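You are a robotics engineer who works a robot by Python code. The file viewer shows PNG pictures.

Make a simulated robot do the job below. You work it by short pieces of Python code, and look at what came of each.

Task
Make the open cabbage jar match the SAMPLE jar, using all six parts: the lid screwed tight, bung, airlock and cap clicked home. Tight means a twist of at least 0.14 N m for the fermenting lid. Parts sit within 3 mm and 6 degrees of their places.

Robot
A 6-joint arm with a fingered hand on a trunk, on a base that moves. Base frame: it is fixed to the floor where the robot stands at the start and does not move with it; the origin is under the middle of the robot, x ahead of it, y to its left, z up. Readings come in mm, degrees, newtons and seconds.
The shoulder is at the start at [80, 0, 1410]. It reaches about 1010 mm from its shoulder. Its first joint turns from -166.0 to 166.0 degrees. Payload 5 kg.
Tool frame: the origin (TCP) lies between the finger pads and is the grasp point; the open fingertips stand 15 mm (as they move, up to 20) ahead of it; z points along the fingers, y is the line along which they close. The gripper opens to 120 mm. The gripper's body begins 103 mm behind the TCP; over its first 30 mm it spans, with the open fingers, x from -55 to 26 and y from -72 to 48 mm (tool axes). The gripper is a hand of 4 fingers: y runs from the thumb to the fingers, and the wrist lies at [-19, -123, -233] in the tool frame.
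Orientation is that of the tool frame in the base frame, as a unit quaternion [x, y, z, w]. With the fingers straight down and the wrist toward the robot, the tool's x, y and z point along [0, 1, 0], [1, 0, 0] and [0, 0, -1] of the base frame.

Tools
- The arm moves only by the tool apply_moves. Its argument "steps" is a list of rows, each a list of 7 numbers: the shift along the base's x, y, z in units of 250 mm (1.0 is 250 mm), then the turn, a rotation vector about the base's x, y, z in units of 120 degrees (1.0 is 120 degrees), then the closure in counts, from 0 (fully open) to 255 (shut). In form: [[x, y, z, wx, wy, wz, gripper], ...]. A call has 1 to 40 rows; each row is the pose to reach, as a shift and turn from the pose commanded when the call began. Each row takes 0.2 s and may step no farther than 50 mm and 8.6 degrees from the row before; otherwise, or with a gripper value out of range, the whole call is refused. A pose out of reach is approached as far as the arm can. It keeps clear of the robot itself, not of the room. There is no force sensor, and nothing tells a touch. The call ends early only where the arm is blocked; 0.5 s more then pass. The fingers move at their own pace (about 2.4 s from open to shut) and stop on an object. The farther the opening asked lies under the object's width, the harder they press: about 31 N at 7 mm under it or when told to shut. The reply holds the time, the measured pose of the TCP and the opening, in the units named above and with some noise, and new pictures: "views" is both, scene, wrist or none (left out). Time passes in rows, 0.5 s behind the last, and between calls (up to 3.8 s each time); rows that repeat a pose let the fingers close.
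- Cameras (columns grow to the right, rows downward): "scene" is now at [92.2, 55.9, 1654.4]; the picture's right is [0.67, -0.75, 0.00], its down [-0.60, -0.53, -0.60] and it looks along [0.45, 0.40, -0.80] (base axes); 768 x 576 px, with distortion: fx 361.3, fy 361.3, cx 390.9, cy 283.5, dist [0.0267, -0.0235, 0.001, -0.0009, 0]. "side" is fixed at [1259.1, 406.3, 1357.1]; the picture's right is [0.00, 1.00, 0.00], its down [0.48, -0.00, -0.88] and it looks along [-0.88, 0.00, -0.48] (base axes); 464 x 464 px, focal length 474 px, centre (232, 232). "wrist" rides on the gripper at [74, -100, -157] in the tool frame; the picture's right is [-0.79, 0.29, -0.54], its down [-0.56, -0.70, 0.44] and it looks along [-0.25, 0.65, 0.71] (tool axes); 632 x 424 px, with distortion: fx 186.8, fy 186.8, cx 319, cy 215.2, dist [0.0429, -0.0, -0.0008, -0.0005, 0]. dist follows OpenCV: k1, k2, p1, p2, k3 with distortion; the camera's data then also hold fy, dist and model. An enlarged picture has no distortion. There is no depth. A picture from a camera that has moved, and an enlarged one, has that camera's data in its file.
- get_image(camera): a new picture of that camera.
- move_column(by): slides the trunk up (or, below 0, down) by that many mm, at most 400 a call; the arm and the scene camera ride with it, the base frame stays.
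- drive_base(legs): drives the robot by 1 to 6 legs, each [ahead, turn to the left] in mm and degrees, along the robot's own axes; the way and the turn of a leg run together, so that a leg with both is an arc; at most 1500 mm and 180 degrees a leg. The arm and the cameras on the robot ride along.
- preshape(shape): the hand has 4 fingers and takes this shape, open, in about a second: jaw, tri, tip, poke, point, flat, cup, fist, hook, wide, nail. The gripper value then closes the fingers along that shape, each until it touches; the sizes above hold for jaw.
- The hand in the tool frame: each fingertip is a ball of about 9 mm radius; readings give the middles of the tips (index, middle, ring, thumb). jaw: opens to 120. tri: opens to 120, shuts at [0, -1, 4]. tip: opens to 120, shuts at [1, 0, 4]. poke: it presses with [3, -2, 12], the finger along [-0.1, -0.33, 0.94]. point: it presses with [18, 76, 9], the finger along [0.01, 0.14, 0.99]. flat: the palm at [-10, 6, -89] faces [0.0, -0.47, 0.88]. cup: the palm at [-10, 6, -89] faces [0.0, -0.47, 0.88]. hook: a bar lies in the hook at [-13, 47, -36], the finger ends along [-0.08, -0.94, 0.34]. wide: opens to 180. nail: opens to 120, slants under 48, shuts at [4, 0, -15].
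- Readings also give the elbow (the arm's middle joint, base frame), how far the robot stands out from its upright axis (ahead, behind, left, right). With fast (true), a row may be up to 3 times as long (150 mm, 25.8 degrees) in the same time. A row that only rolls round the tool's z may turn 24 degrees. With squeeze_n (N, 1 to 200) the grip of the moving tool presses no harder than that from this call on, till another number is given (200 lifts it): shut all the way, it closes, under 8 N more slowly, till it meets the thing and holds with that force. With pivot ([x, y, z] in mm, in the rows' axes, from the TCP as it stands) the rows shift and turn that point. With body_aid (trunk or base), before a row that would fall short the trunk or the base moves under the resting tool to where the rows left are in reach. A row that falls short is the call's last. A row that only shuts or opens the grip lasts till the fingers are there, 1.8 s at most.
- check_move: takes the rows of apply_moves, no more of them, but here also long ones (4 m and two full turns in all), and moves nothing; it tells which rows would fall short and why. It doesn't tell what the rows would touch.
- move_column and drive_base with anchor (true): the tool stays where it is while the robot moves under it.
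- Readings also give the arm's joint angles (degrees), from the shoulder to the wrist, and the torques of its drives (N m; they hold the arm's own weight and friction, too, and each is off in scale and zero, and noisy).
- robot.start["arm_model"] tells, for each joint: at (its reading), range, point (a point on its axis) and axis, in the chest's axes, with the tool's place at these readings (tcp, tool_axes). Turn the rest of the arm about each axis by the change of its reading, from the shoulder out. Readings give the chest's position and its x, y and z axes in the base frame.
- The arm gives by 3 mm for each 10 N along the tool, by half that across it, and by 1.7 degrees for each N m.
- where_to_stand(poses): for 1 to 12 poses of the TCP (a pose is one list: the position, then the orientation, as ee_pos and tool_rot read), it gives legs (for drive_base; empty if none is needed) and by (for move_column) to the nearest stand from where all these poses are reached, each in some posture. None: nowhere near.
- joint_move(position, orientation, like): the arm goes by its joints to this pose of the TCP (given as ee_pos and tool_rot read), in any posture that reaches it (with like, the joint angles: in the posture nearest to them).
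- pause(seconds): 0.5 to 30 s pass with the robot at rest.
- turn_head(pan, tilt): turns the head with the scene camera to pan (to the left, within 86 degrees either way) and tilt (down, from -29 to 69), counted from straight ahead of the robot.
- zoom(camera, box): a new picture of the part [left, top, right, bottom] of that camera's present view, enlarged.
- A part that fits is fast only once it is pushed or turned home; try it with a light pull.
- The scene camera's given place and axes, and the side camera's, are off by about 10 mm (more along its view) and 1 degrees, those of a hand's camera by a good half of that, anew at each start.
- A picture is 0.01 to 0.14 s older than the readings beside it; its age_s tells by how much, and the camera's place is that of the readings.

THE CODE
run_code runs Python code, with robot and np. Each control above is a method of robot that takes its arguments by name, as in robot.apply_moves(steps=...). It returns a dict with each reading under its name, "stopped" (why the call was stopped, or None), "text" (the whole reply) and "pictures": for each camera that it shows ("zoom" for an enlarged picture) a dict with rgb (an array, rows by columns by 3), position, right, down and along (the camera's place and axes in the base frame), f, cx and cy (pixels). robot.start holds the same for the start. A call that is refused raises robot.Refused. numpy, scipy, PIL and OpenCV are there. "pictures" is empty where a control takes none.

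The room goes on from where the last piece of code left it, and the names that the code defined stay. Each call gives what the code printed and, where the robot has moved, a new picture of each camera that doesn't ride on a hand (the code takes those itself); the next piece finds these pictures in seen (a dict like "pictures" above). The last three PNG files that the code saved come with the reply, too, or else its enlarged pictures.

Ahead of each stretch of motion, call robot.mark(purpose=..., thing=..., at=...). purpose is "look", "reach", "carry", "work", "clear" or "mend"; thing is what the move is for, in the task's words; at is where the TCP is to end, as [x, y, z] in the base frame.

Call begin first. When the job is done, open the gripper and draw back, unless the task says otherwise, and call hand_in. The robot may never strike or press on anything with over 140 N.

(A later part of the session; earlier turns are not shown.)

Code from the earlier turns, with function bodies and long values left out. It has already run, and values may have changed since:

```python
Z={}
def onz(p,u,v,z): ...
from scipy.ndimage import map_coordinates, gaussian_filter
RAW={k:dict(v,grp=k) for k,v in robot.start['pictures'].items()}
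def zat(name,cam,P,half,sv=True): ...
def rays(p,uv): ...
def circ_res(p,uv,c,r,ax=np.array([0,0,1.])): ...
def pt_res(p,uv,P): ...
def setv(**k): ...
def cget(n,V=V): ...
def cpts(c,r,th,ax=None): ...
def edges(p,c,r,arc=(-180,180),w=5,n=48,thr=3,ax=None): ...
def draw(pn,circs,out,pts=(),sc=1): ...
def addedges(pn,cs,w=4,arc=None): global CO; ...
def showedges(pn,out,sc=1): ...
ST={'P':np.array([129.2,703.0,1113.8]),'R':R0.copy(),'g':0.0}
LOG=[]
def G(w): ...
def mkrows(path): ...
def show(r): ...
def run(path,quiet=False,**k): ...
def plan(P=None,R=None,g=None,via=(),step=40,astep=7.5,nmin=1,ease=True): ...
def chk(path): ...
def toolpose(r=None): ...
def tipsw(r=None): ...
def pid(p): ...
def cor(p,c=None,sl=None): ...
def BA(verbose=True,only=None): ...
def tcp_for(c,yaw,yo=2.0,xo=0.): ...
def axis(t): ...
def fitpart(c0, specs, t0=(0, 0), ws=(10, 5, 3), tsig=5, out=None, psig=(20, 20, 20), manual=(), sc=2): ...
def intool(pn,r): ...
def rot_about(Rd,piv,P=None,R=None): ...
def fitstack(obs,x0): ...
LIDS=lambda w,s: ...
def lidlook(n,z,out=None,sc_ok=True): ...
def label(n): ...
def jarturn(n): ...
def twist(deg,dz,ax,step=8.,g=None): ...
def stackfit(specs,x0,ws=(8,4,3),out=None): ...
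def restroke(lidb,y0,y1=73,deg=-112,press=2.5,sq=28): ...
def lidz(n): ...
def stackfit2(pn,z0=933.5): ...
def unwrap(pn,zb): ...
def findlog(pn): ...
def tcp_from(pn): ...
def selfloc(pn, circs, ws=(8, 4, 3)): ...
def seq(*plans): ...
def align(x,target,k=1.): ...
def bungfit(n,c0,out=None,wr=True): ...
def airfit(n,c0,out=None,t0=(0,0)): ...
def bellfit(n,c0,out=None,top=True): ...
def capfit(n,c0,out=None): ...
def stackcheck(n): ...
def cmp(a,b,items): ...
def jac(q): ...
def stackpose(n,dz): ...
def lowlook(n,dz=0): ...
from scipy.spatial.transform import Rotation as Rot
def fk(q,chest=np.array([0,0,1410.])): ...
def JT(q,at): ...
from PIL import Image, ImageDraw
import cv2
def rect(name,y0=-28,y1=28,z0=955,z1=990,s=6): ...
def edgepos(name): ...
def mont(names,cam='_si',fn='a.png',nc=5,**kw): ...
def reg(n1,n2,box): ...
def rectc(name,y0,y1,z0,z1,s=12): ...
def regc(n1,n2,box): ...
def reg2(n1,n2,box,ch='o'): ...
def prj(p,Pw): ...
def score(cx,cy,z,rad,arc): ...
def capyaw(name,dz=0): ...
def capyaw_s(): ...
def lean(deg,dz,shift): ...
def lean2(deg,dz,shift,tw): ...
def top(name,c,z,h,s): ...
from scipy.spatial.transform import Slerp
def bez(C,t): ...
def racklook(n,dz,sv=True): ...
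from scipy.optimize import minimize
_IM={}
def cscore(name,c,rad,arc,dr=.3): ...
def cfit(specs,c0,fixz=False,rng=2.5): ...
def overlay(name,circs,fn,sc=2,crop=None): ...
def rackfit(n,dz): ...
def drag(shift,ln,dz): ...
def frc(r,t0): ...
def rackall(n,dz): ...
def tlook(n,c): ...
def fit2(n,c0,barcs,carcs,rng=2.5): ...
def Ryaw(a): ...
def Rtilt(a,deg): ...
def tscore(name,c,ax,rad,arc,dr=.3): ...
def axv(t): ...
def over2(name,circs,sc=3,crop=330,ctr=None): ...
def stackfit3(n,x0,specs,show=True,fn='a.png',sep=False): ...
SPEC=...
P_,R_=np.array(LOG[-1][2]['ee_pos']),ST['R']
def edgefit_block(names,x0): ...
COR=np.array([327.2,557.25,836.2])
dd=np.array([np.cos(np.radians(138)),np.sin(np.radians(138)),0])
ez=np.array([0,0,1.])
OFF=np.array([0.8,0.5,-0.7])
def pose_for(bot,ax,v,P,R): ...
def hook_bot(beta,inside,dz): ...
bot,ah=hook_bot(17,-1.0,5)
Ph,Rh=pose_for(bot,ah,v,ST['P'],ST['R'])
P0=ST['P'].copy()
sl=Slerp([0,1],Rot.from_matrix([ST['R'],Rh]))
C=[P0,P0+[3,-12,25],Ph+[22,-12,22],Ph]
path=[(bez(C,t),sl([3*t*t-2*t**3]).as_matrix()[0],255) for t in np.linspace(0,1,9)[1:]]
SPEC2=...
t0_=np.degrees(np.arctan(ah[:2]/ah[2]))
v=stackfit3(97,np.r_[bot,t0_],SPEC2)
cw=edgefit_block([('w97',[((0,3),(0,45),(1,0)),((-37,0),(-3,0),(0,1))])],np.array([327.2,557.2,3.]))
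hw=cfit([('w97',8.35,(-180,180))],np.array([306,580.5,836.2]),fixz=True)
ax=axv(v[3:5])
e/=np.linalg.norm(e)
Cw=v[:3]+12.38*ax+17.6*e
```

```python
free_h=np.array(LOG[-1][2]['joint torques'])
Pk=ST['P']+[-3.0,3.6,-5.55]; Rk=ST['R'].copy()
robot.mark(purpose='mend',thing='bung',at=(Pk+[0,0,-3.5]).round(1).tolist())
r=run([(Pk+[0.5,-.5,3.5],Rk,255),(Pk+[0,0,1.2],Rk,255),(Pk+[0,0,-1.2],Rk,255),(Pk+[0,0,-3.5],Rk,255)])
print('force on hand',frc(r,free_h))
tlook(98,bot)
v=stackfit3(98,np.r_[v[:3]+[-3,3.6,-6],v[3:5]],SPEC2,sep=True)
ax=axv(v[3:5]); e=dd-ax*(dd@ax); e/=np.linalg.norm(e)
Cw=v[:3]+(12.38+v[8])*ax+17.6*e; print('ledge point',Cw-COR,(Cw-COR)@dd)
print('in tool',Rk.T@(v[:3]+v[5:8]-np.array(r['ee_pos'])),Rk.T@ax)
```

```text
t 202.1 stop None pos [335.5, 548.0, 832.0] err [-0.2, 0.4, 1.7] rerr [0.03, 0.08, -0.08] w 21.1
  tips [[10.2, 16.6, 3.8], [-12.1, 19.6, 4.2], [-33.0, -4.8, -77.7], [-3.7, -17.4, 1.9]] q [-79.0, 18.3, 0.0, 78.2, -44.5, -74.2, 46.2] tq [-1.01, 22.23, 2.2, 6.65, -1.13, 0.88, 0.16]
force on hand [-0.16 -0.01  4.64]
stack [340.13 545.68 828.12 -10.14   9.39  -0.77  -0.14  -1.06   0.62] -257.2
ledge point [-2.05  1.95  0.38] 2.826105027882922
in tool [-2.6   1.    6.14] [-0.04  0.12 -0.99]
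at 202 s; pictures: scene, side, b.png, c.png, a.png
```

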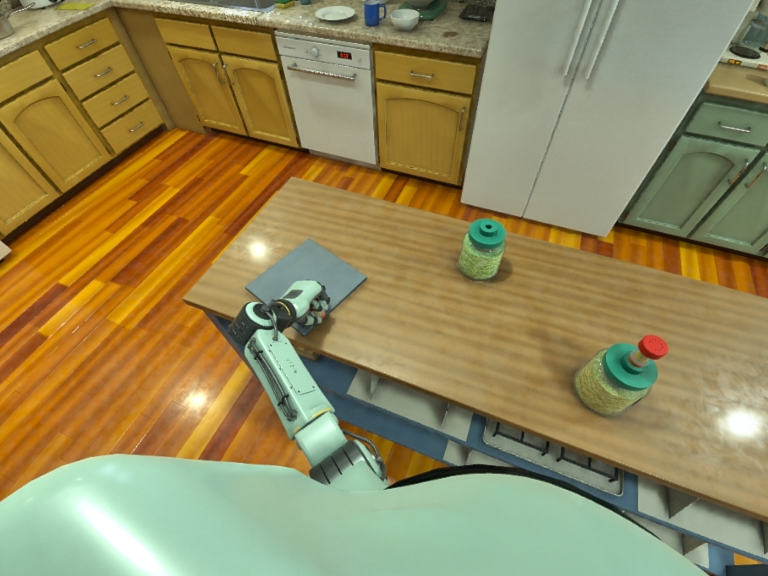

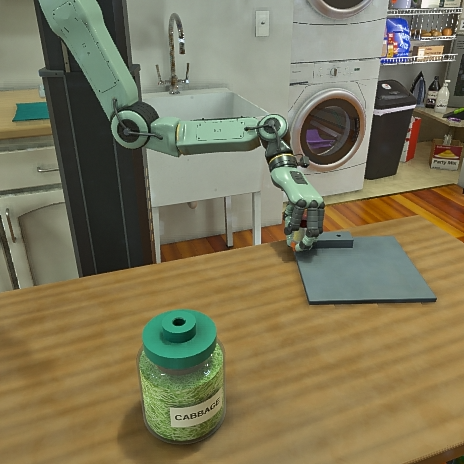

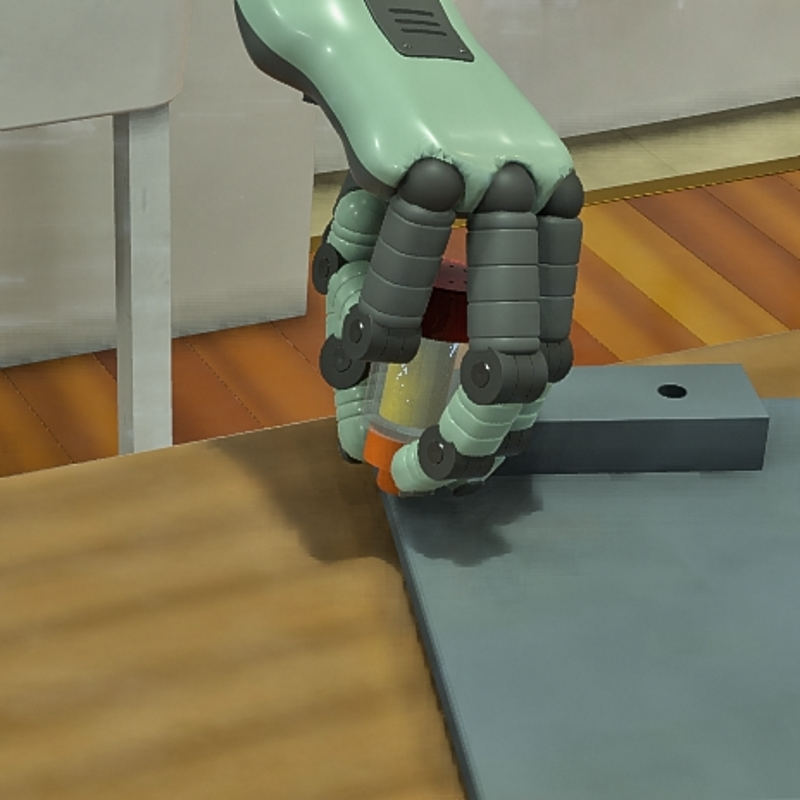

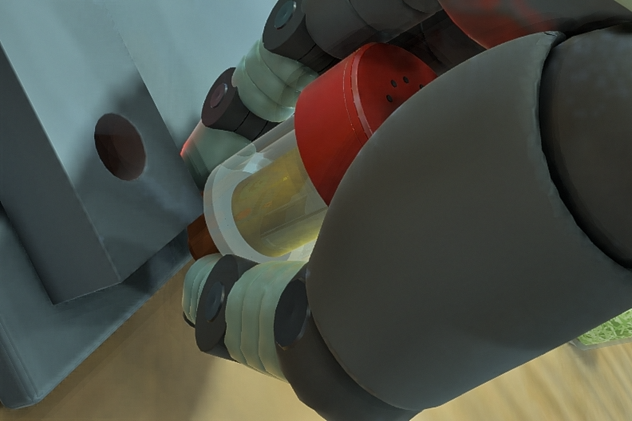

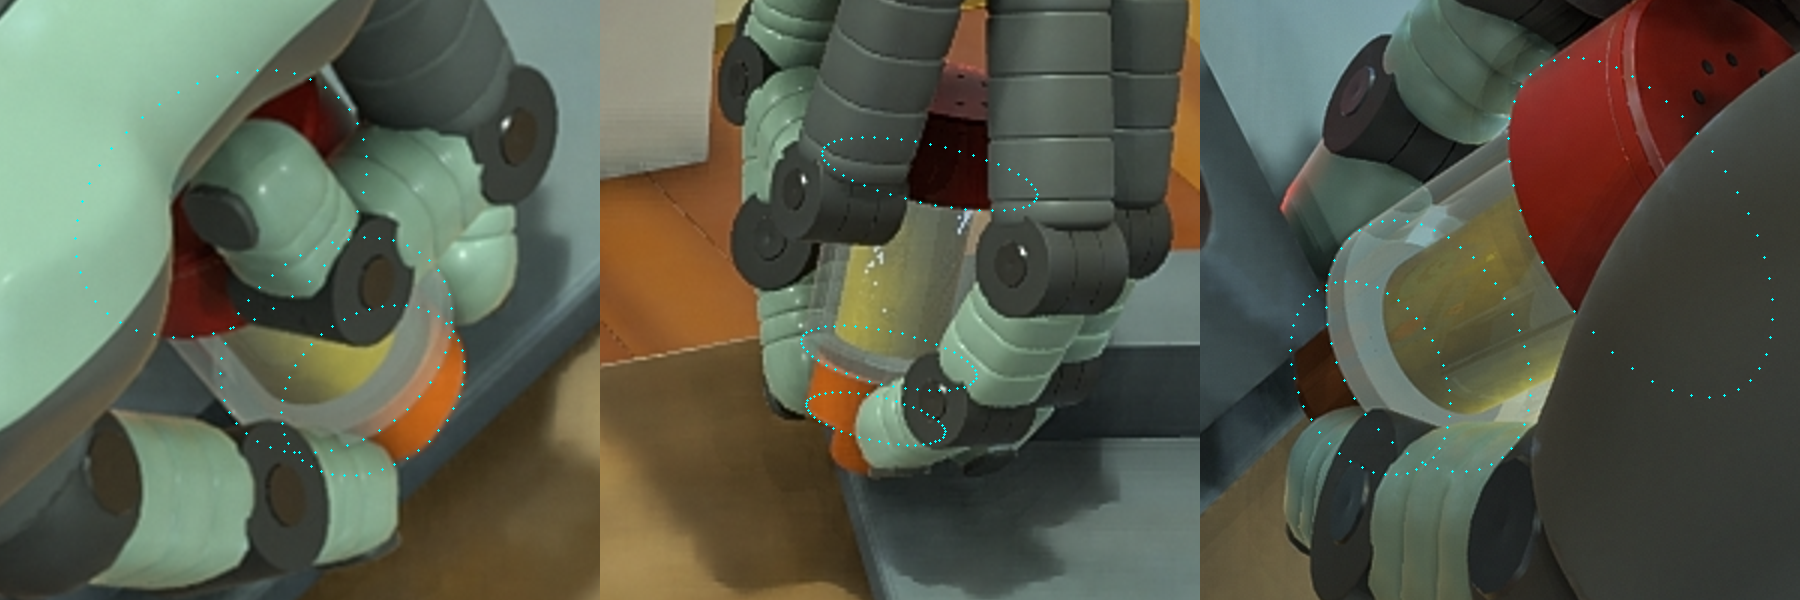

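```python
for k in ['w96','w97','w98']:
    z_=Z[k]; print(k,z_['f'],z_['cx'],z_['cy'],np.round(z_['along'],3),np.round(RAW[k]['along'],3))
def wview(k,u0=-.12,u1=.62,v0=-.38,v1=.36,N=740):
    z_=Z[k]; rw=RAW[k]
    U,V_=np.meshgrid(np.linspace(u0,u1,N),np.linspace(v0,v1,N))
    return z_,U,V_
print(np.array(Z['w98']['rgb']).shape, [kk for kk in Z['w98'].keys()])
pw=cor(RAW['w98']); print(prj(pw,v[:3]))
```

```text
Traceback (most recent call last):
  File "code153", line 2, in <module>
    z_=Z[k]; print(k,z_['f'],z_['cx'],z_['cy'],np.round(z_['along'],3),np.round(RAW[k]['along'],3))
                                                                                ~~~^^^
KeyError: 'w96'
at 202 s; pictures: none, as the robot has not moved
```

```python
print(list(RAW.keys())[-6:])
for k in ['w96','w97','w98']:
    z_=Z[k]; print(k,z_['f'],z_['cx'],z_['cy'],np.round(z_['along'],3),np.round(z_['position'],1),[kk for kk in z_.keys()])
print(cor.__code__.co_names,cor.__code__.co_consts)
print({k:RAW['wrist'][k] for k in RAW['wrist'] if k!='rgb'})
```

```text
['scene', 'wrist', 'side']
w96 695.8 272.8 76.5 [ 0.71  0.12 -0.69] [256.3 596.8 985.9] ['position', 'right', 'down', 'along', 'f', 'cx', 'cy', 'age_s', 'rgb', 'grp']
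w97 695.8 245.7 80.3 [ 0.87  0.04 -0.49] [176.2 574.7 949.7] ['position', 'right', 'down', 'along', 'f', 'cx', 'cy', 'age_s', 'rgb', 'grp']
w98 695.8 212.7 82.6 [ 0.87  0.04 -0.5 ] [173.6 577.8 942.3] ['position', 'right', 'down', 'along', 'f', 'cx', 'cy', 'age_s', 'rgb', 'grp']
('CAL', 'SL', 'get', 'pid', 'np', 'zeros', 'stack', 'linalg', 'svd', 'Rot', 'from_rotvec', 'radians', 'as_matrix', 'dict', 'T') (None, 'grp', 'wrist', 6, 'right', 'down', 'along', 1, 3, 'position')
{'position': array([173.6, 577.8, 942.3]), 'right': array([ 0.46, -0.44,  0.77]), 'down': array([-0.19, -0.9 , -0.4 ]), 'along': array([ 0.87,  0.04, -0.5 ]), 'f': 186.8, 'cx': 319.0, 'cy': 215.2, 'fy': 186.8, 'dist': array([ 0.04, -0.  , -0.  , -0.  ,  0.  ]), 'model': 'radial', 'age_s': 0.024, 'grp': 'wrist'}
at 202 s; pictures: none, as the robot has not moved
```

```python
def wal(k,u0=-75,v0=20,w=200,h=220,s=3):
    z_=Z[k]; f=z_['f']/695.8
    U,V_=np.meshgrid(u0+np.arange(w*s)/s,v0+np.arange(h*s)/s)
    return cv2.remap(np.ascontiguousarray(z_['rgb']),(z_['cx']+U*f).astype('f4'),(z_['cy']+V_*f).astype('f4'),cv2.INTER_CUBIC)
def wrow(ks,fn='a.png'):
    t=[]
    for k in ks:
        a=np.clip(wal(k).astype(float)*1.6,0,255).astype('u1'); a[::60,:]=a[::60,:]//2+100; a[:,::60]=a[:,::60]//2+100; t.append(a)
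    Image.fromarray(np.hstack(t)).save(fn)
wrow(['w96','w97','w98'])
```

```text
at 202 s; pictures: a.png
```

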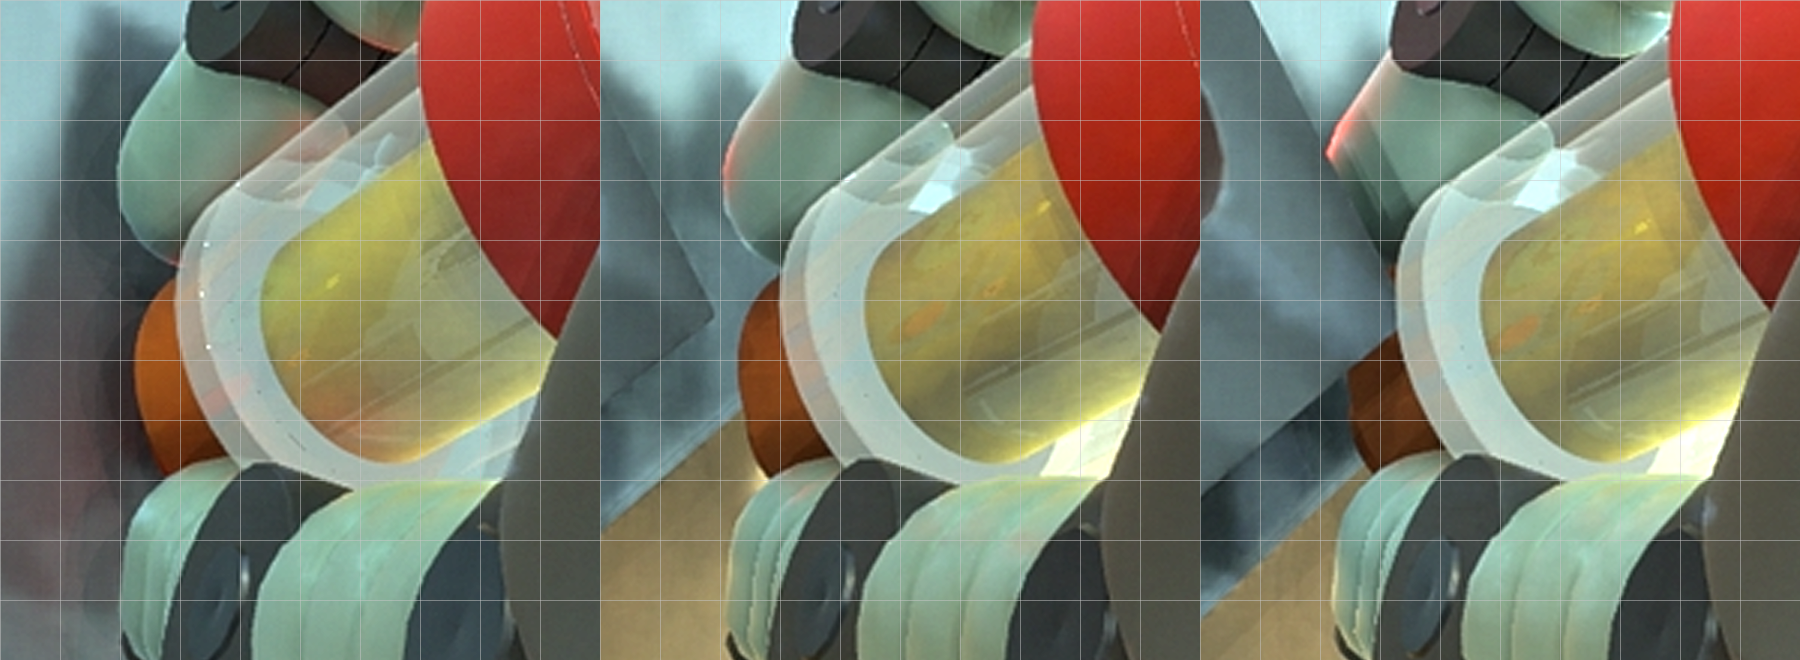

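```python
axl=np.cross(ez,dd)
def hk(dz,ln):
    P,R=rot_about(Rot.from_rotvec(axl*np.radians(ln)).as_matrix(),COR+2.5*dd-OFF,Pk,Rk)
    return (P+[0,0,dz],R,255)
end=hk(-7.5,2.5)
robot.mark(purpose='mend',thing='bung',at=end[0].round(1).tolist())
r=run([hk(-5.5,1.2),end])
print('force on hand',frc(r,free_h))
tlook(99,bot)
v=stackfit3(99,np.r_[v[:5]],SPEC2,sep=True)
ax=axv(v[3:5]); e=dd-ax*(dd@ax); e/=np.linalg.norm(e)
Cw=v[:3]+(12.38+v[8])*ax+17.6*e; print('ledge point',Cw-COR,(Cw-COR)@dd)
wrow(['w97','w98','w99'],'c.png')
```

```text
t 203.2 stop None pos [335.7, 548.0, 827.3] err [-0.1, 0.5, 0.4] rerr [0.19, -0.03, -0.04] w 19.4
  tips [[11.1, 14.9, 4.0], [-12.1, 19.6, 4.2], [-33.0, -4.8, -77.7], [-4.7, -16.2, 0.7]] q [-80.1, 19.0, 0.0, 75.9, -47.3, -74.4, 47.3] tq [-1.91, 22.25, 2.12, 6.78, -1.26, 0.79, 0.21]
force on hand [0.95 0.62 3.21]
stack [340.31 544.34 825.55 -12.12  12.25  -0.16   1.06  -0.39   4.27] -245.0
ledge point [-2.88  1.75  0.14] 3.3121357482886182
at 203 s; pictures: scene, side, b.png, a.png, c.png
```

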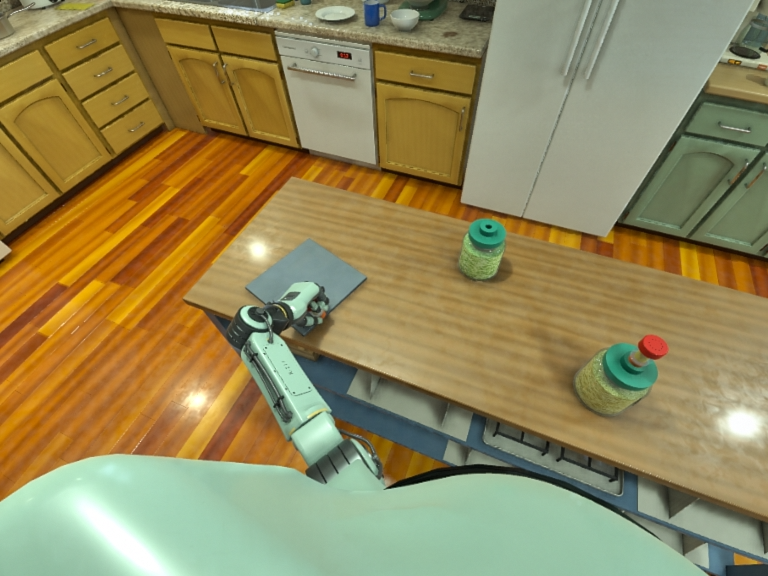

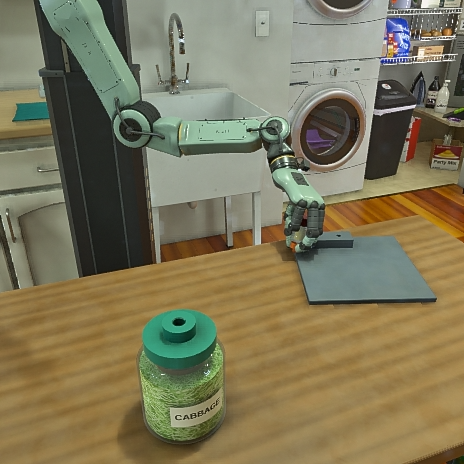

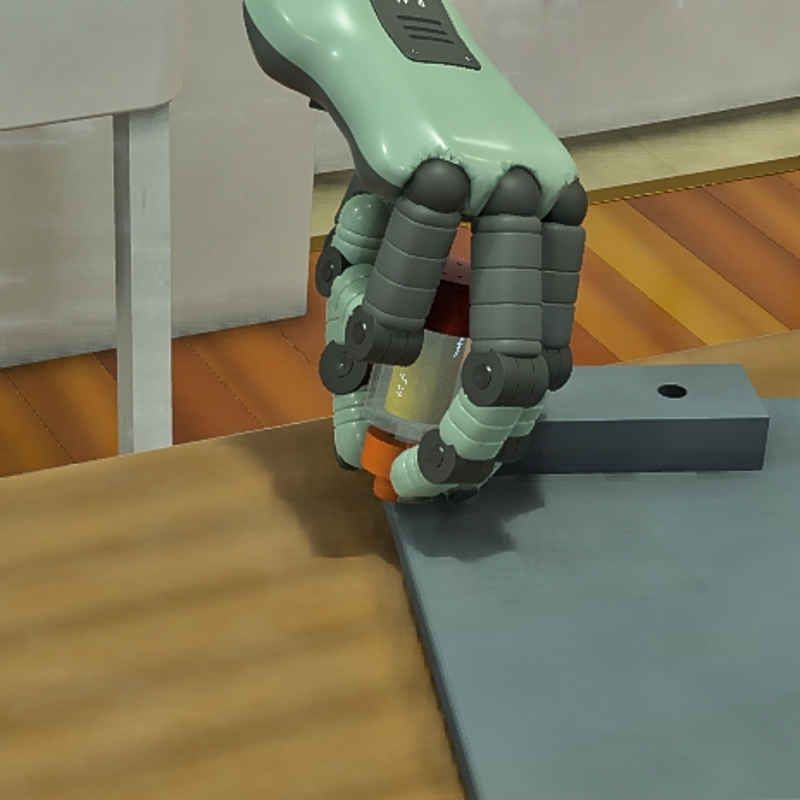

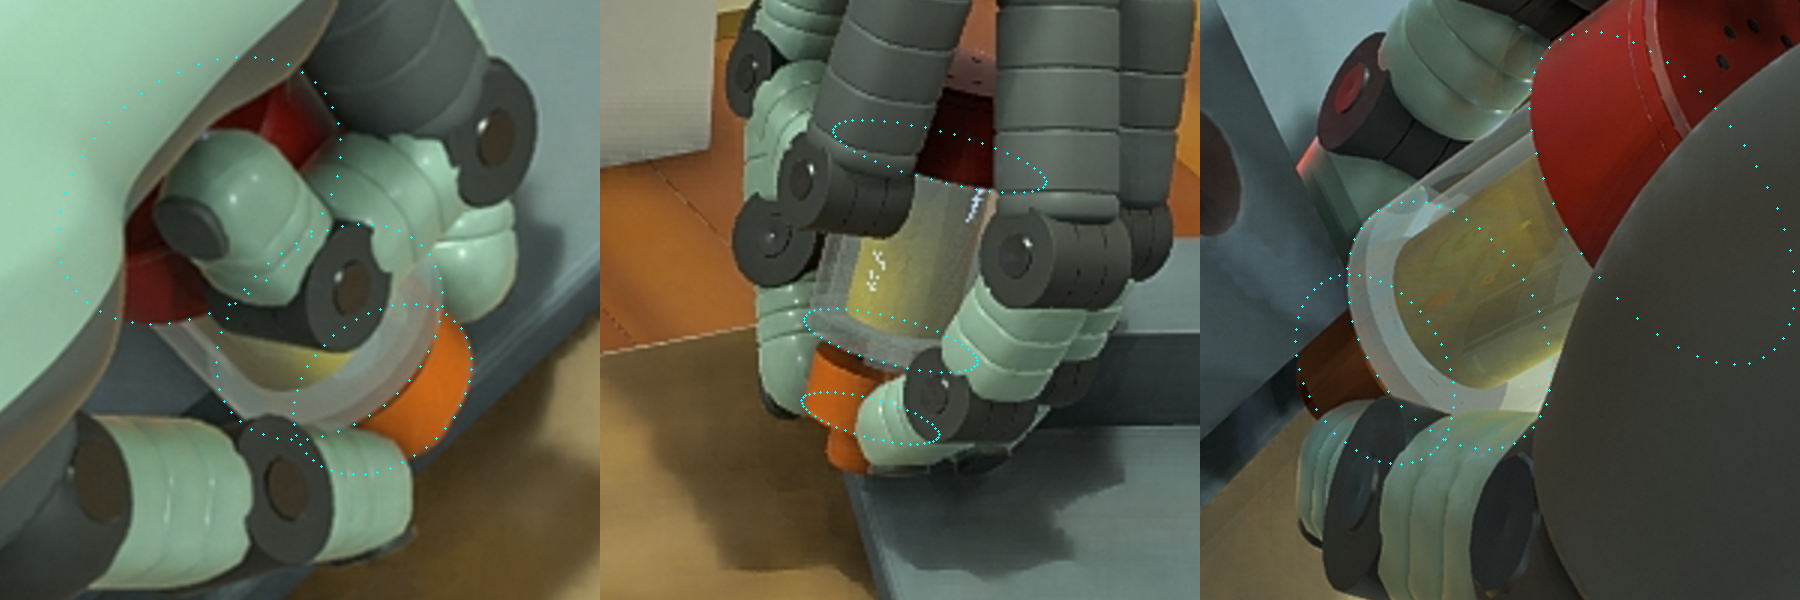

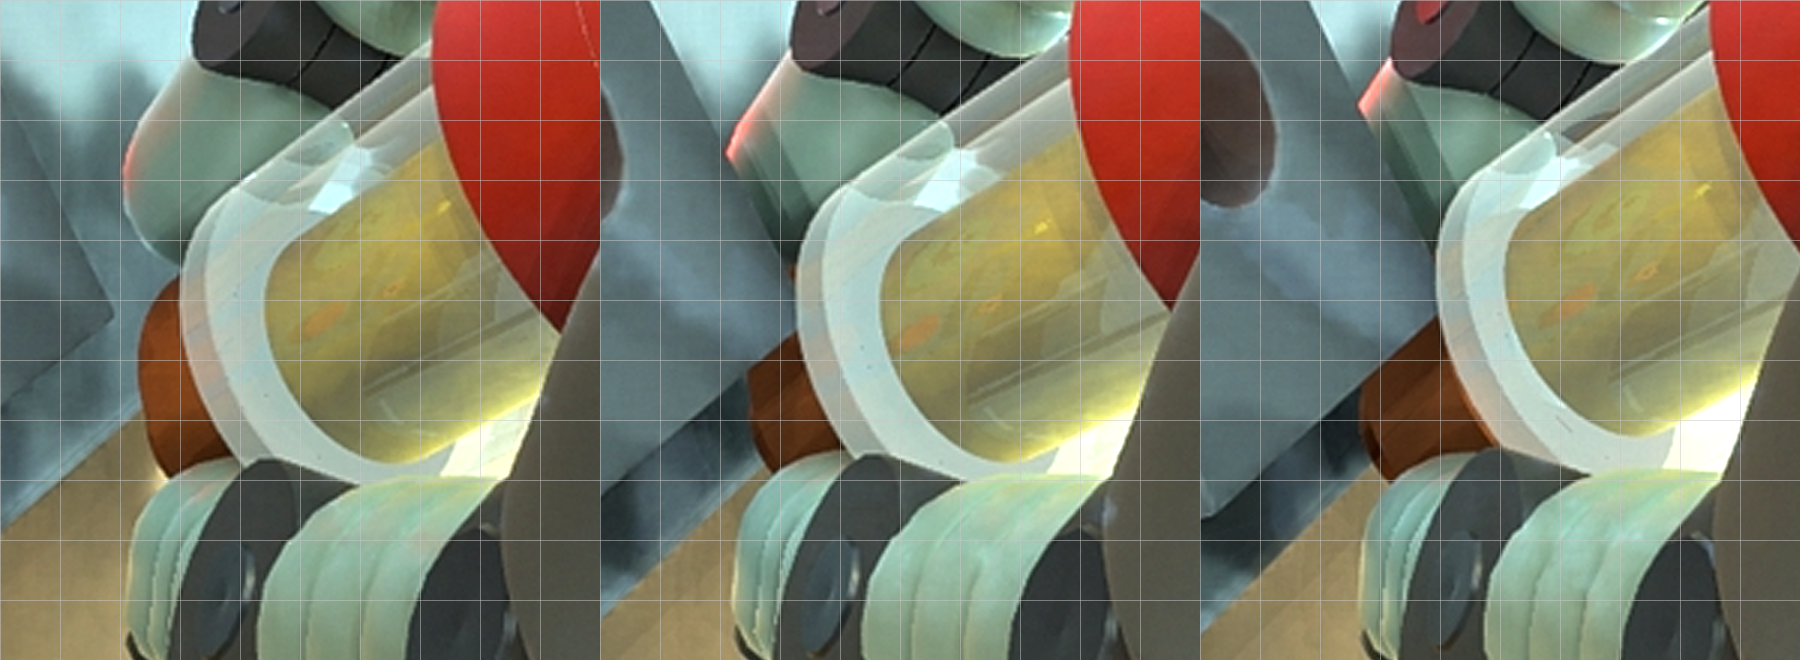

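```python
RH=np.array([305.3,580.8,836.2])
vv=np.array([340.3,544.4,826.3,-13.0,13.0])      # expected bung pose once unloaded, at the present command
Pn=ST['P']+[0,0,1.2]
Pu,Ru=pose_for(RH+[0,0,17],ez+np.array([1e-6,0,0]),np.r_[vv[:3]+[0,0,0],vv[3:]],Pn,ST['R'])
print(Pu,Ru)
P0=ST['P'].copy(); Ra=ST['R'].copy(); sl=Slerp([0,1],Rot.from_matrix([Ra,Ru]))
first=[(P0+[0,0,3.5],Ra,255),(P0+[0,0,8],Ra,255),(P0+[0.5,-.5,15],Ra,255)]
C=[first[-1][0],first[-1][0]+[0,0,24],Pu+[10,-10,14],Pu]
path=first+[(bez(C,t),sl([3*t*t-2*t**3]).as_matrix()[0],255) for t in np.linspace(0,1,8)[1:]]
print([np.round(p_[0]) for p_ in path])
robot.mark(purpose='mend',thing='bung',at=Pu.round(1).tolist())
r=run(path,squeeze_n=14)
tlook(100,RH+[0,0,12])
wrow(['w97','w99','w100'],'c.png')
```

```text
[301.24 583.48 856.59] [[-0.51  0.86  0.1 ]
 [ 0.86  0.5   0.06]
 [-0.01  0.12 -0.99]]
[array([336., 548., 830.]), array([336., 548., 835.]), array([336., 547., 842.]), array([335., 549., 851.]), array([331., 552., 858.]), array([326., 558., 862.]), array([319., 565., 864.]), array([313., 572., 864.]), array([306., 578., 861.]), array([301., 583., 857.])]
t 205.7 stop None pos [301.6, 583.8, 855.6] err [0.4, 0.3, -1.0] rerr [0.01, 0.09, -0.02] w 21.6
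  tips [[11.0, 17.5, 5.6], [-10.8, 20.4, 3.7], [-33.0, -4.8, -77.7], [-2.8, -18.3, 2.2]] q [-78.3, 18.1, 0.0, 84.8, -32.7, -73.3, 48.9] tq [-1.12, 23.67, 2.22, 8.73, -1.36, 1.54, 0.12]
at 206 s; pictures: scene, side, a.png, b.png, c.png
```

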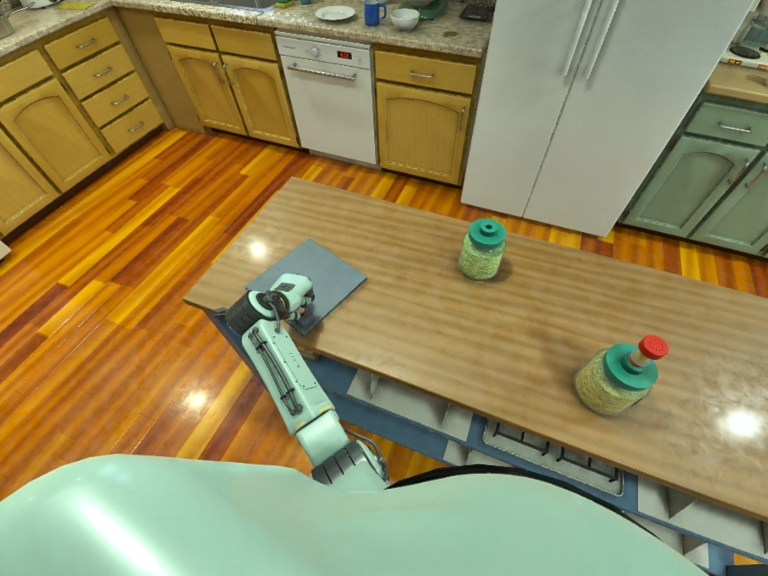

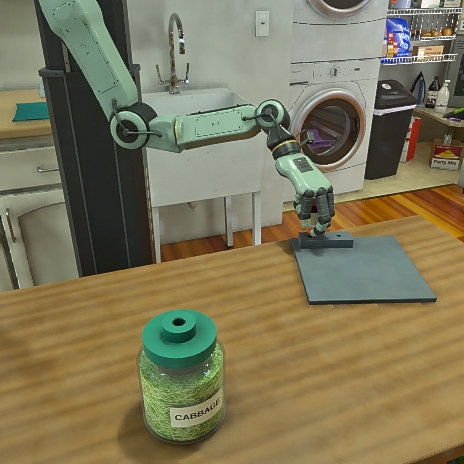

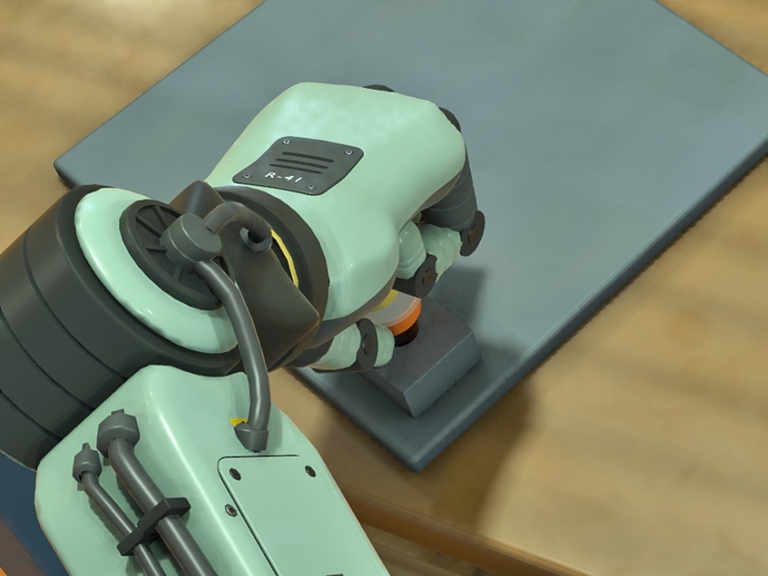

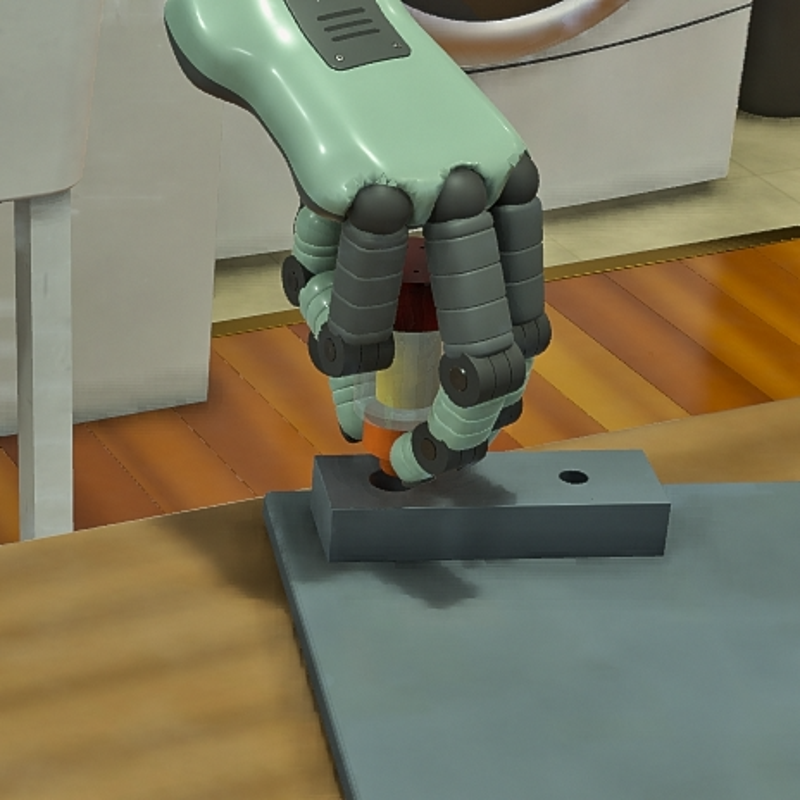

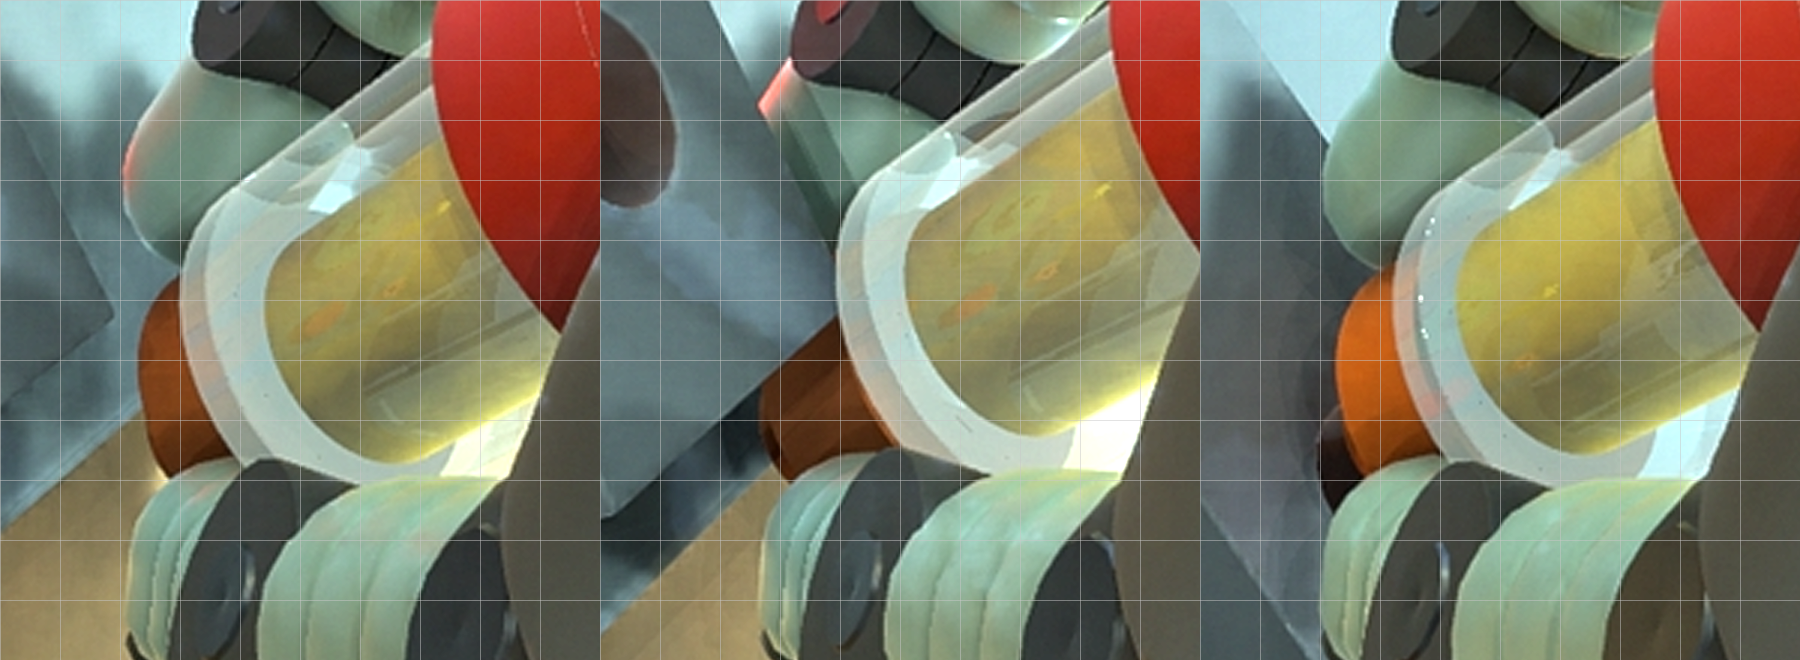

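```python
SPEC3=[('sc',0,14.02,(15,80)),('sc',12.38,17.6,(10,70)),('si',0,14.02,(-85,-35)),('si',12.38,17.6,(-85,-10)),('si',51.3,21.4,(-15,15)),('w',0,14.02,(-60,5)),('w',12.38,17.6,(-70,10)),('w',51.3,21.4,(-75,15))]
v=stackfit3(100,np.r_[RH+[0,2,16.5],0,0],SPEC3,sep=True)
hh=cfit([('r100_sc',8.35,(-20,70)),('r100_si',8.35,(-90,20))],RH.copy(),fixz=True); print('hole',hh)
print('corner',edgefit_block([('r100_sc',[((-37,0),(-3,0),(0,1)),((0,2),(0,15),(1,0))]),('r100_si',[((0,2),(0,100),(1,0))])],np.array([327,557,3.])))
bb=cfit([('r100_sc',14.02,(15,80)),('r100_si',14.02,(-85,-35))],v[:3]); print(bb)
print(r['ee_pos'],ST['P'])
```

```text
stack [304.68 583.03 850.68  -1.5   -1.95   0.62  -1.04   0.61   1.76] -296.5
hole [305.01 580.57 836.2 ]
corner [327.39 557.51   3.13]
[304.3  582.21 851.88]
[301.6, 583.8, 855.6] [301.24 583.48 856.59]
at 206 s; pictures: a.png
```

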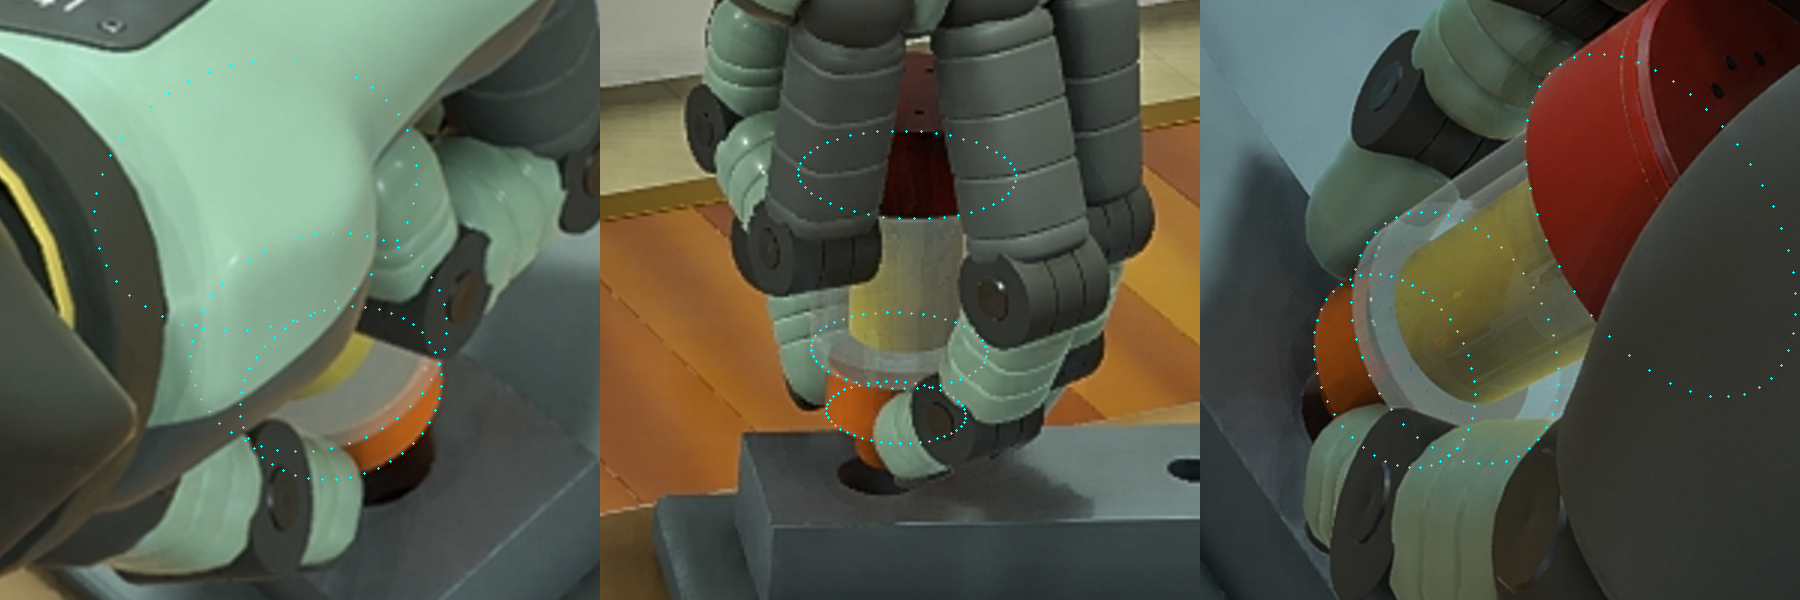

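```python
T=[top(k,(308,575),836.2,32,9) for k in ['rk_sc','r92_sc','r100_sc']]
T2=[top(k,(308,575),836.2,32,9) for k in ['rk_si','r92_si','r100_si']]
def grid(a):
    a=np.clip(a.astype(float)*1.3,0,255).astype('u1'); a[18::45,:]=a[18::45,:]//2+[120,0,0]; a[:,18::45]=a[:,18::45]//2+[120,0,0]; return a
Image.fromarray(np.vstack([np.hstack([grid(t) for t in T]),np.hstack([grid(t) for t in T2])])).save('a.png')
```

```text
at 206 s; pictures: a.png
```

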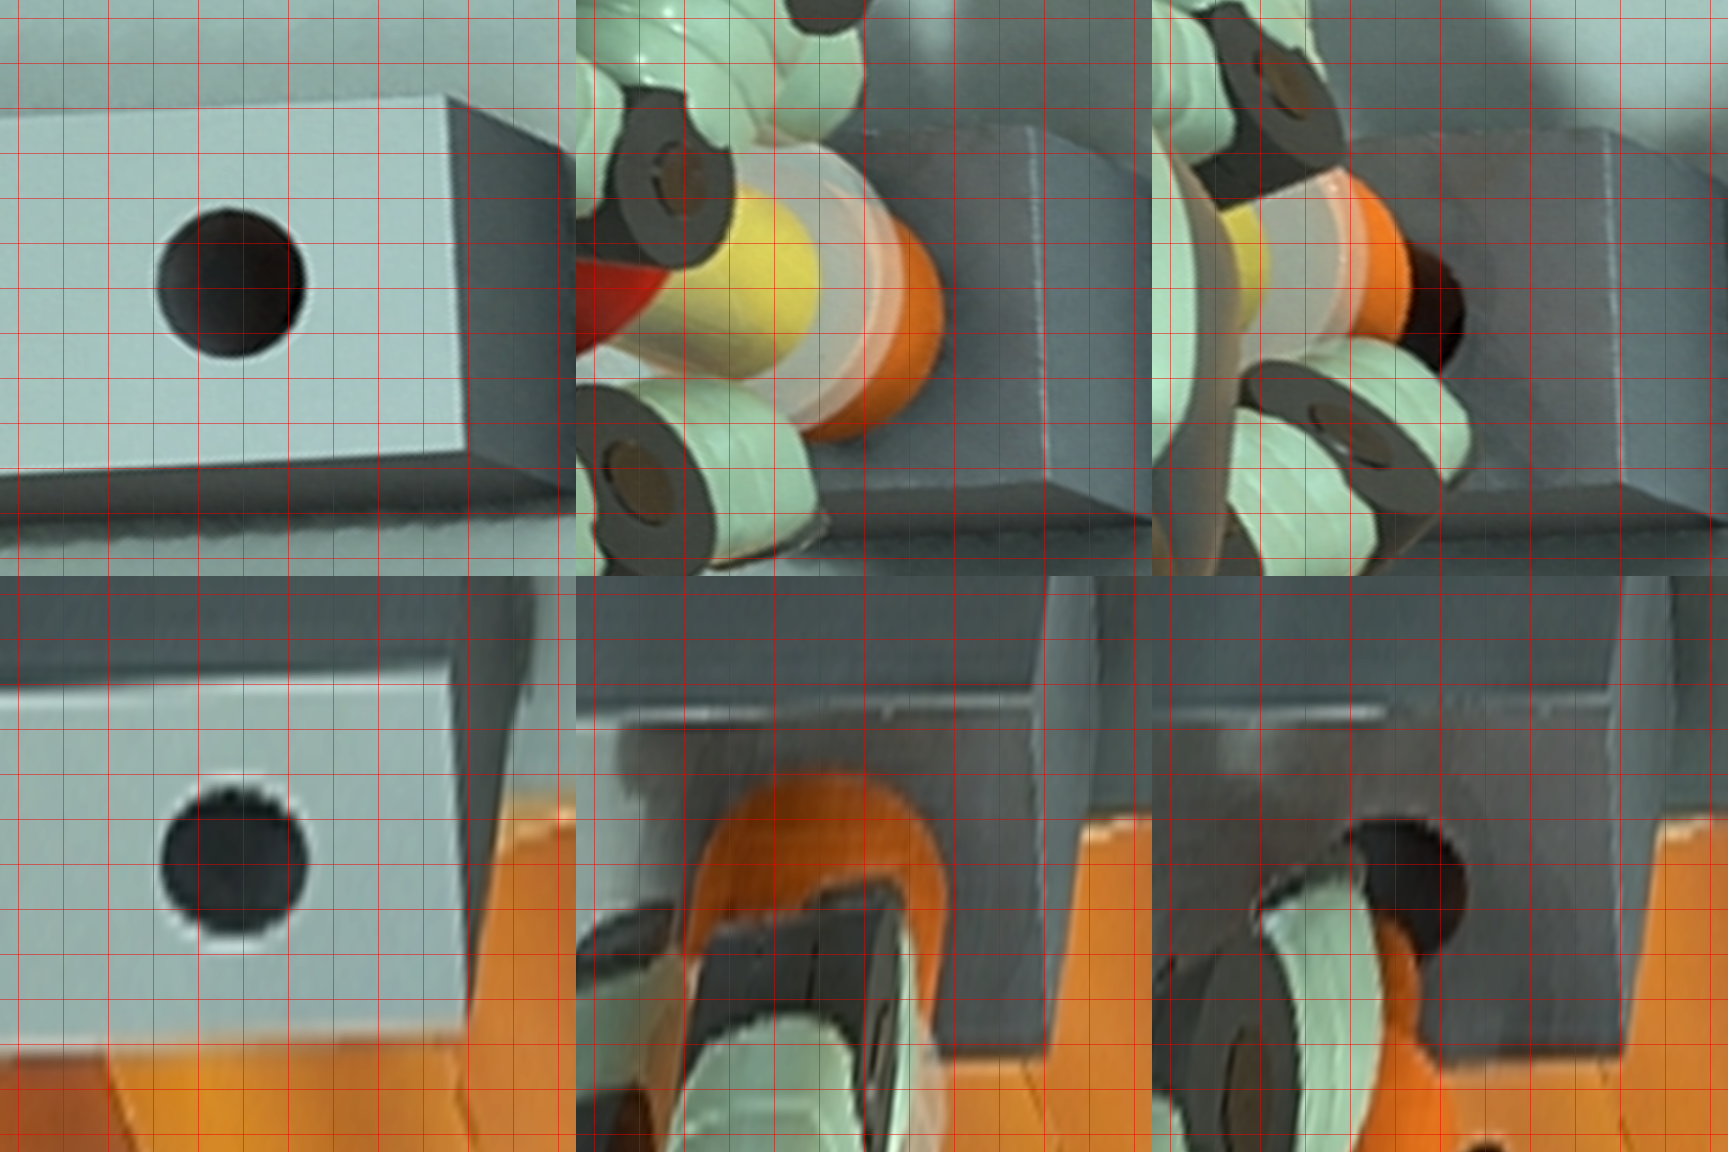

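```python
RH=np.array([304.95,580.5,836.2])
vb=np.array([304.5,582.6,851.3,-1.1,-0.9])
Pd,Rd_=pose_for(RH+[0,0,8.3],ez+np.array([1e-6,0,0]),vb,ST['P'],ST['R'])
robot.mark(purpose='mend',thing='bung',at=Pd.round(1).tolist())
r=run([(Pd+[0,0,5.5],Rd_,255),(Pd+[0,0,3],Rd_,255),(Pd,Rd_,255)])
print('force',frc(r,np.array(LOG[-2][2]['joint torques'])))
tlook(101,RH+[0,0,12])
v=stackfit3(101,np.r_[RH+[0,0,8.5],0,0],SPEC3,sep=True)
print(cfit([('r101_sc',14.02,(15,80)),('r101_si',14.02,(-85,-35))],v[:3])-RH, v[:3]-RH)
```

```text
t 206.7 stop None pos [303.3, 581.8, 851.2] err [1.5, 0.3, 1.4] rerr [-0.07, -0.19, 0.01] w 21.3
  tips [[10.7, 15.6, 4.9], [-10.8, 20.4, 3.7], [-33.0, -4.8, -77.7], [-5.3, -17.9, 2.4]] q [-77.8, 18.3, 0.0, 84.1, -31.6, -73.6, 48.4] tq [-1.26, 24.28, 2.42, 7.95, -1.3, 1.3, 0.11]
force [0.19 0.37 0.81]
stack [305.13 579.69 844.82  -1.11  -1.01  -0.44  -0.16  -0.56   1.65] -331.3
[ 0.13 -0.89  8.77] [ 0.18 -0.81  8.62]
at 207 s; pictures: scene, side, b.png, c.png, a.png
```

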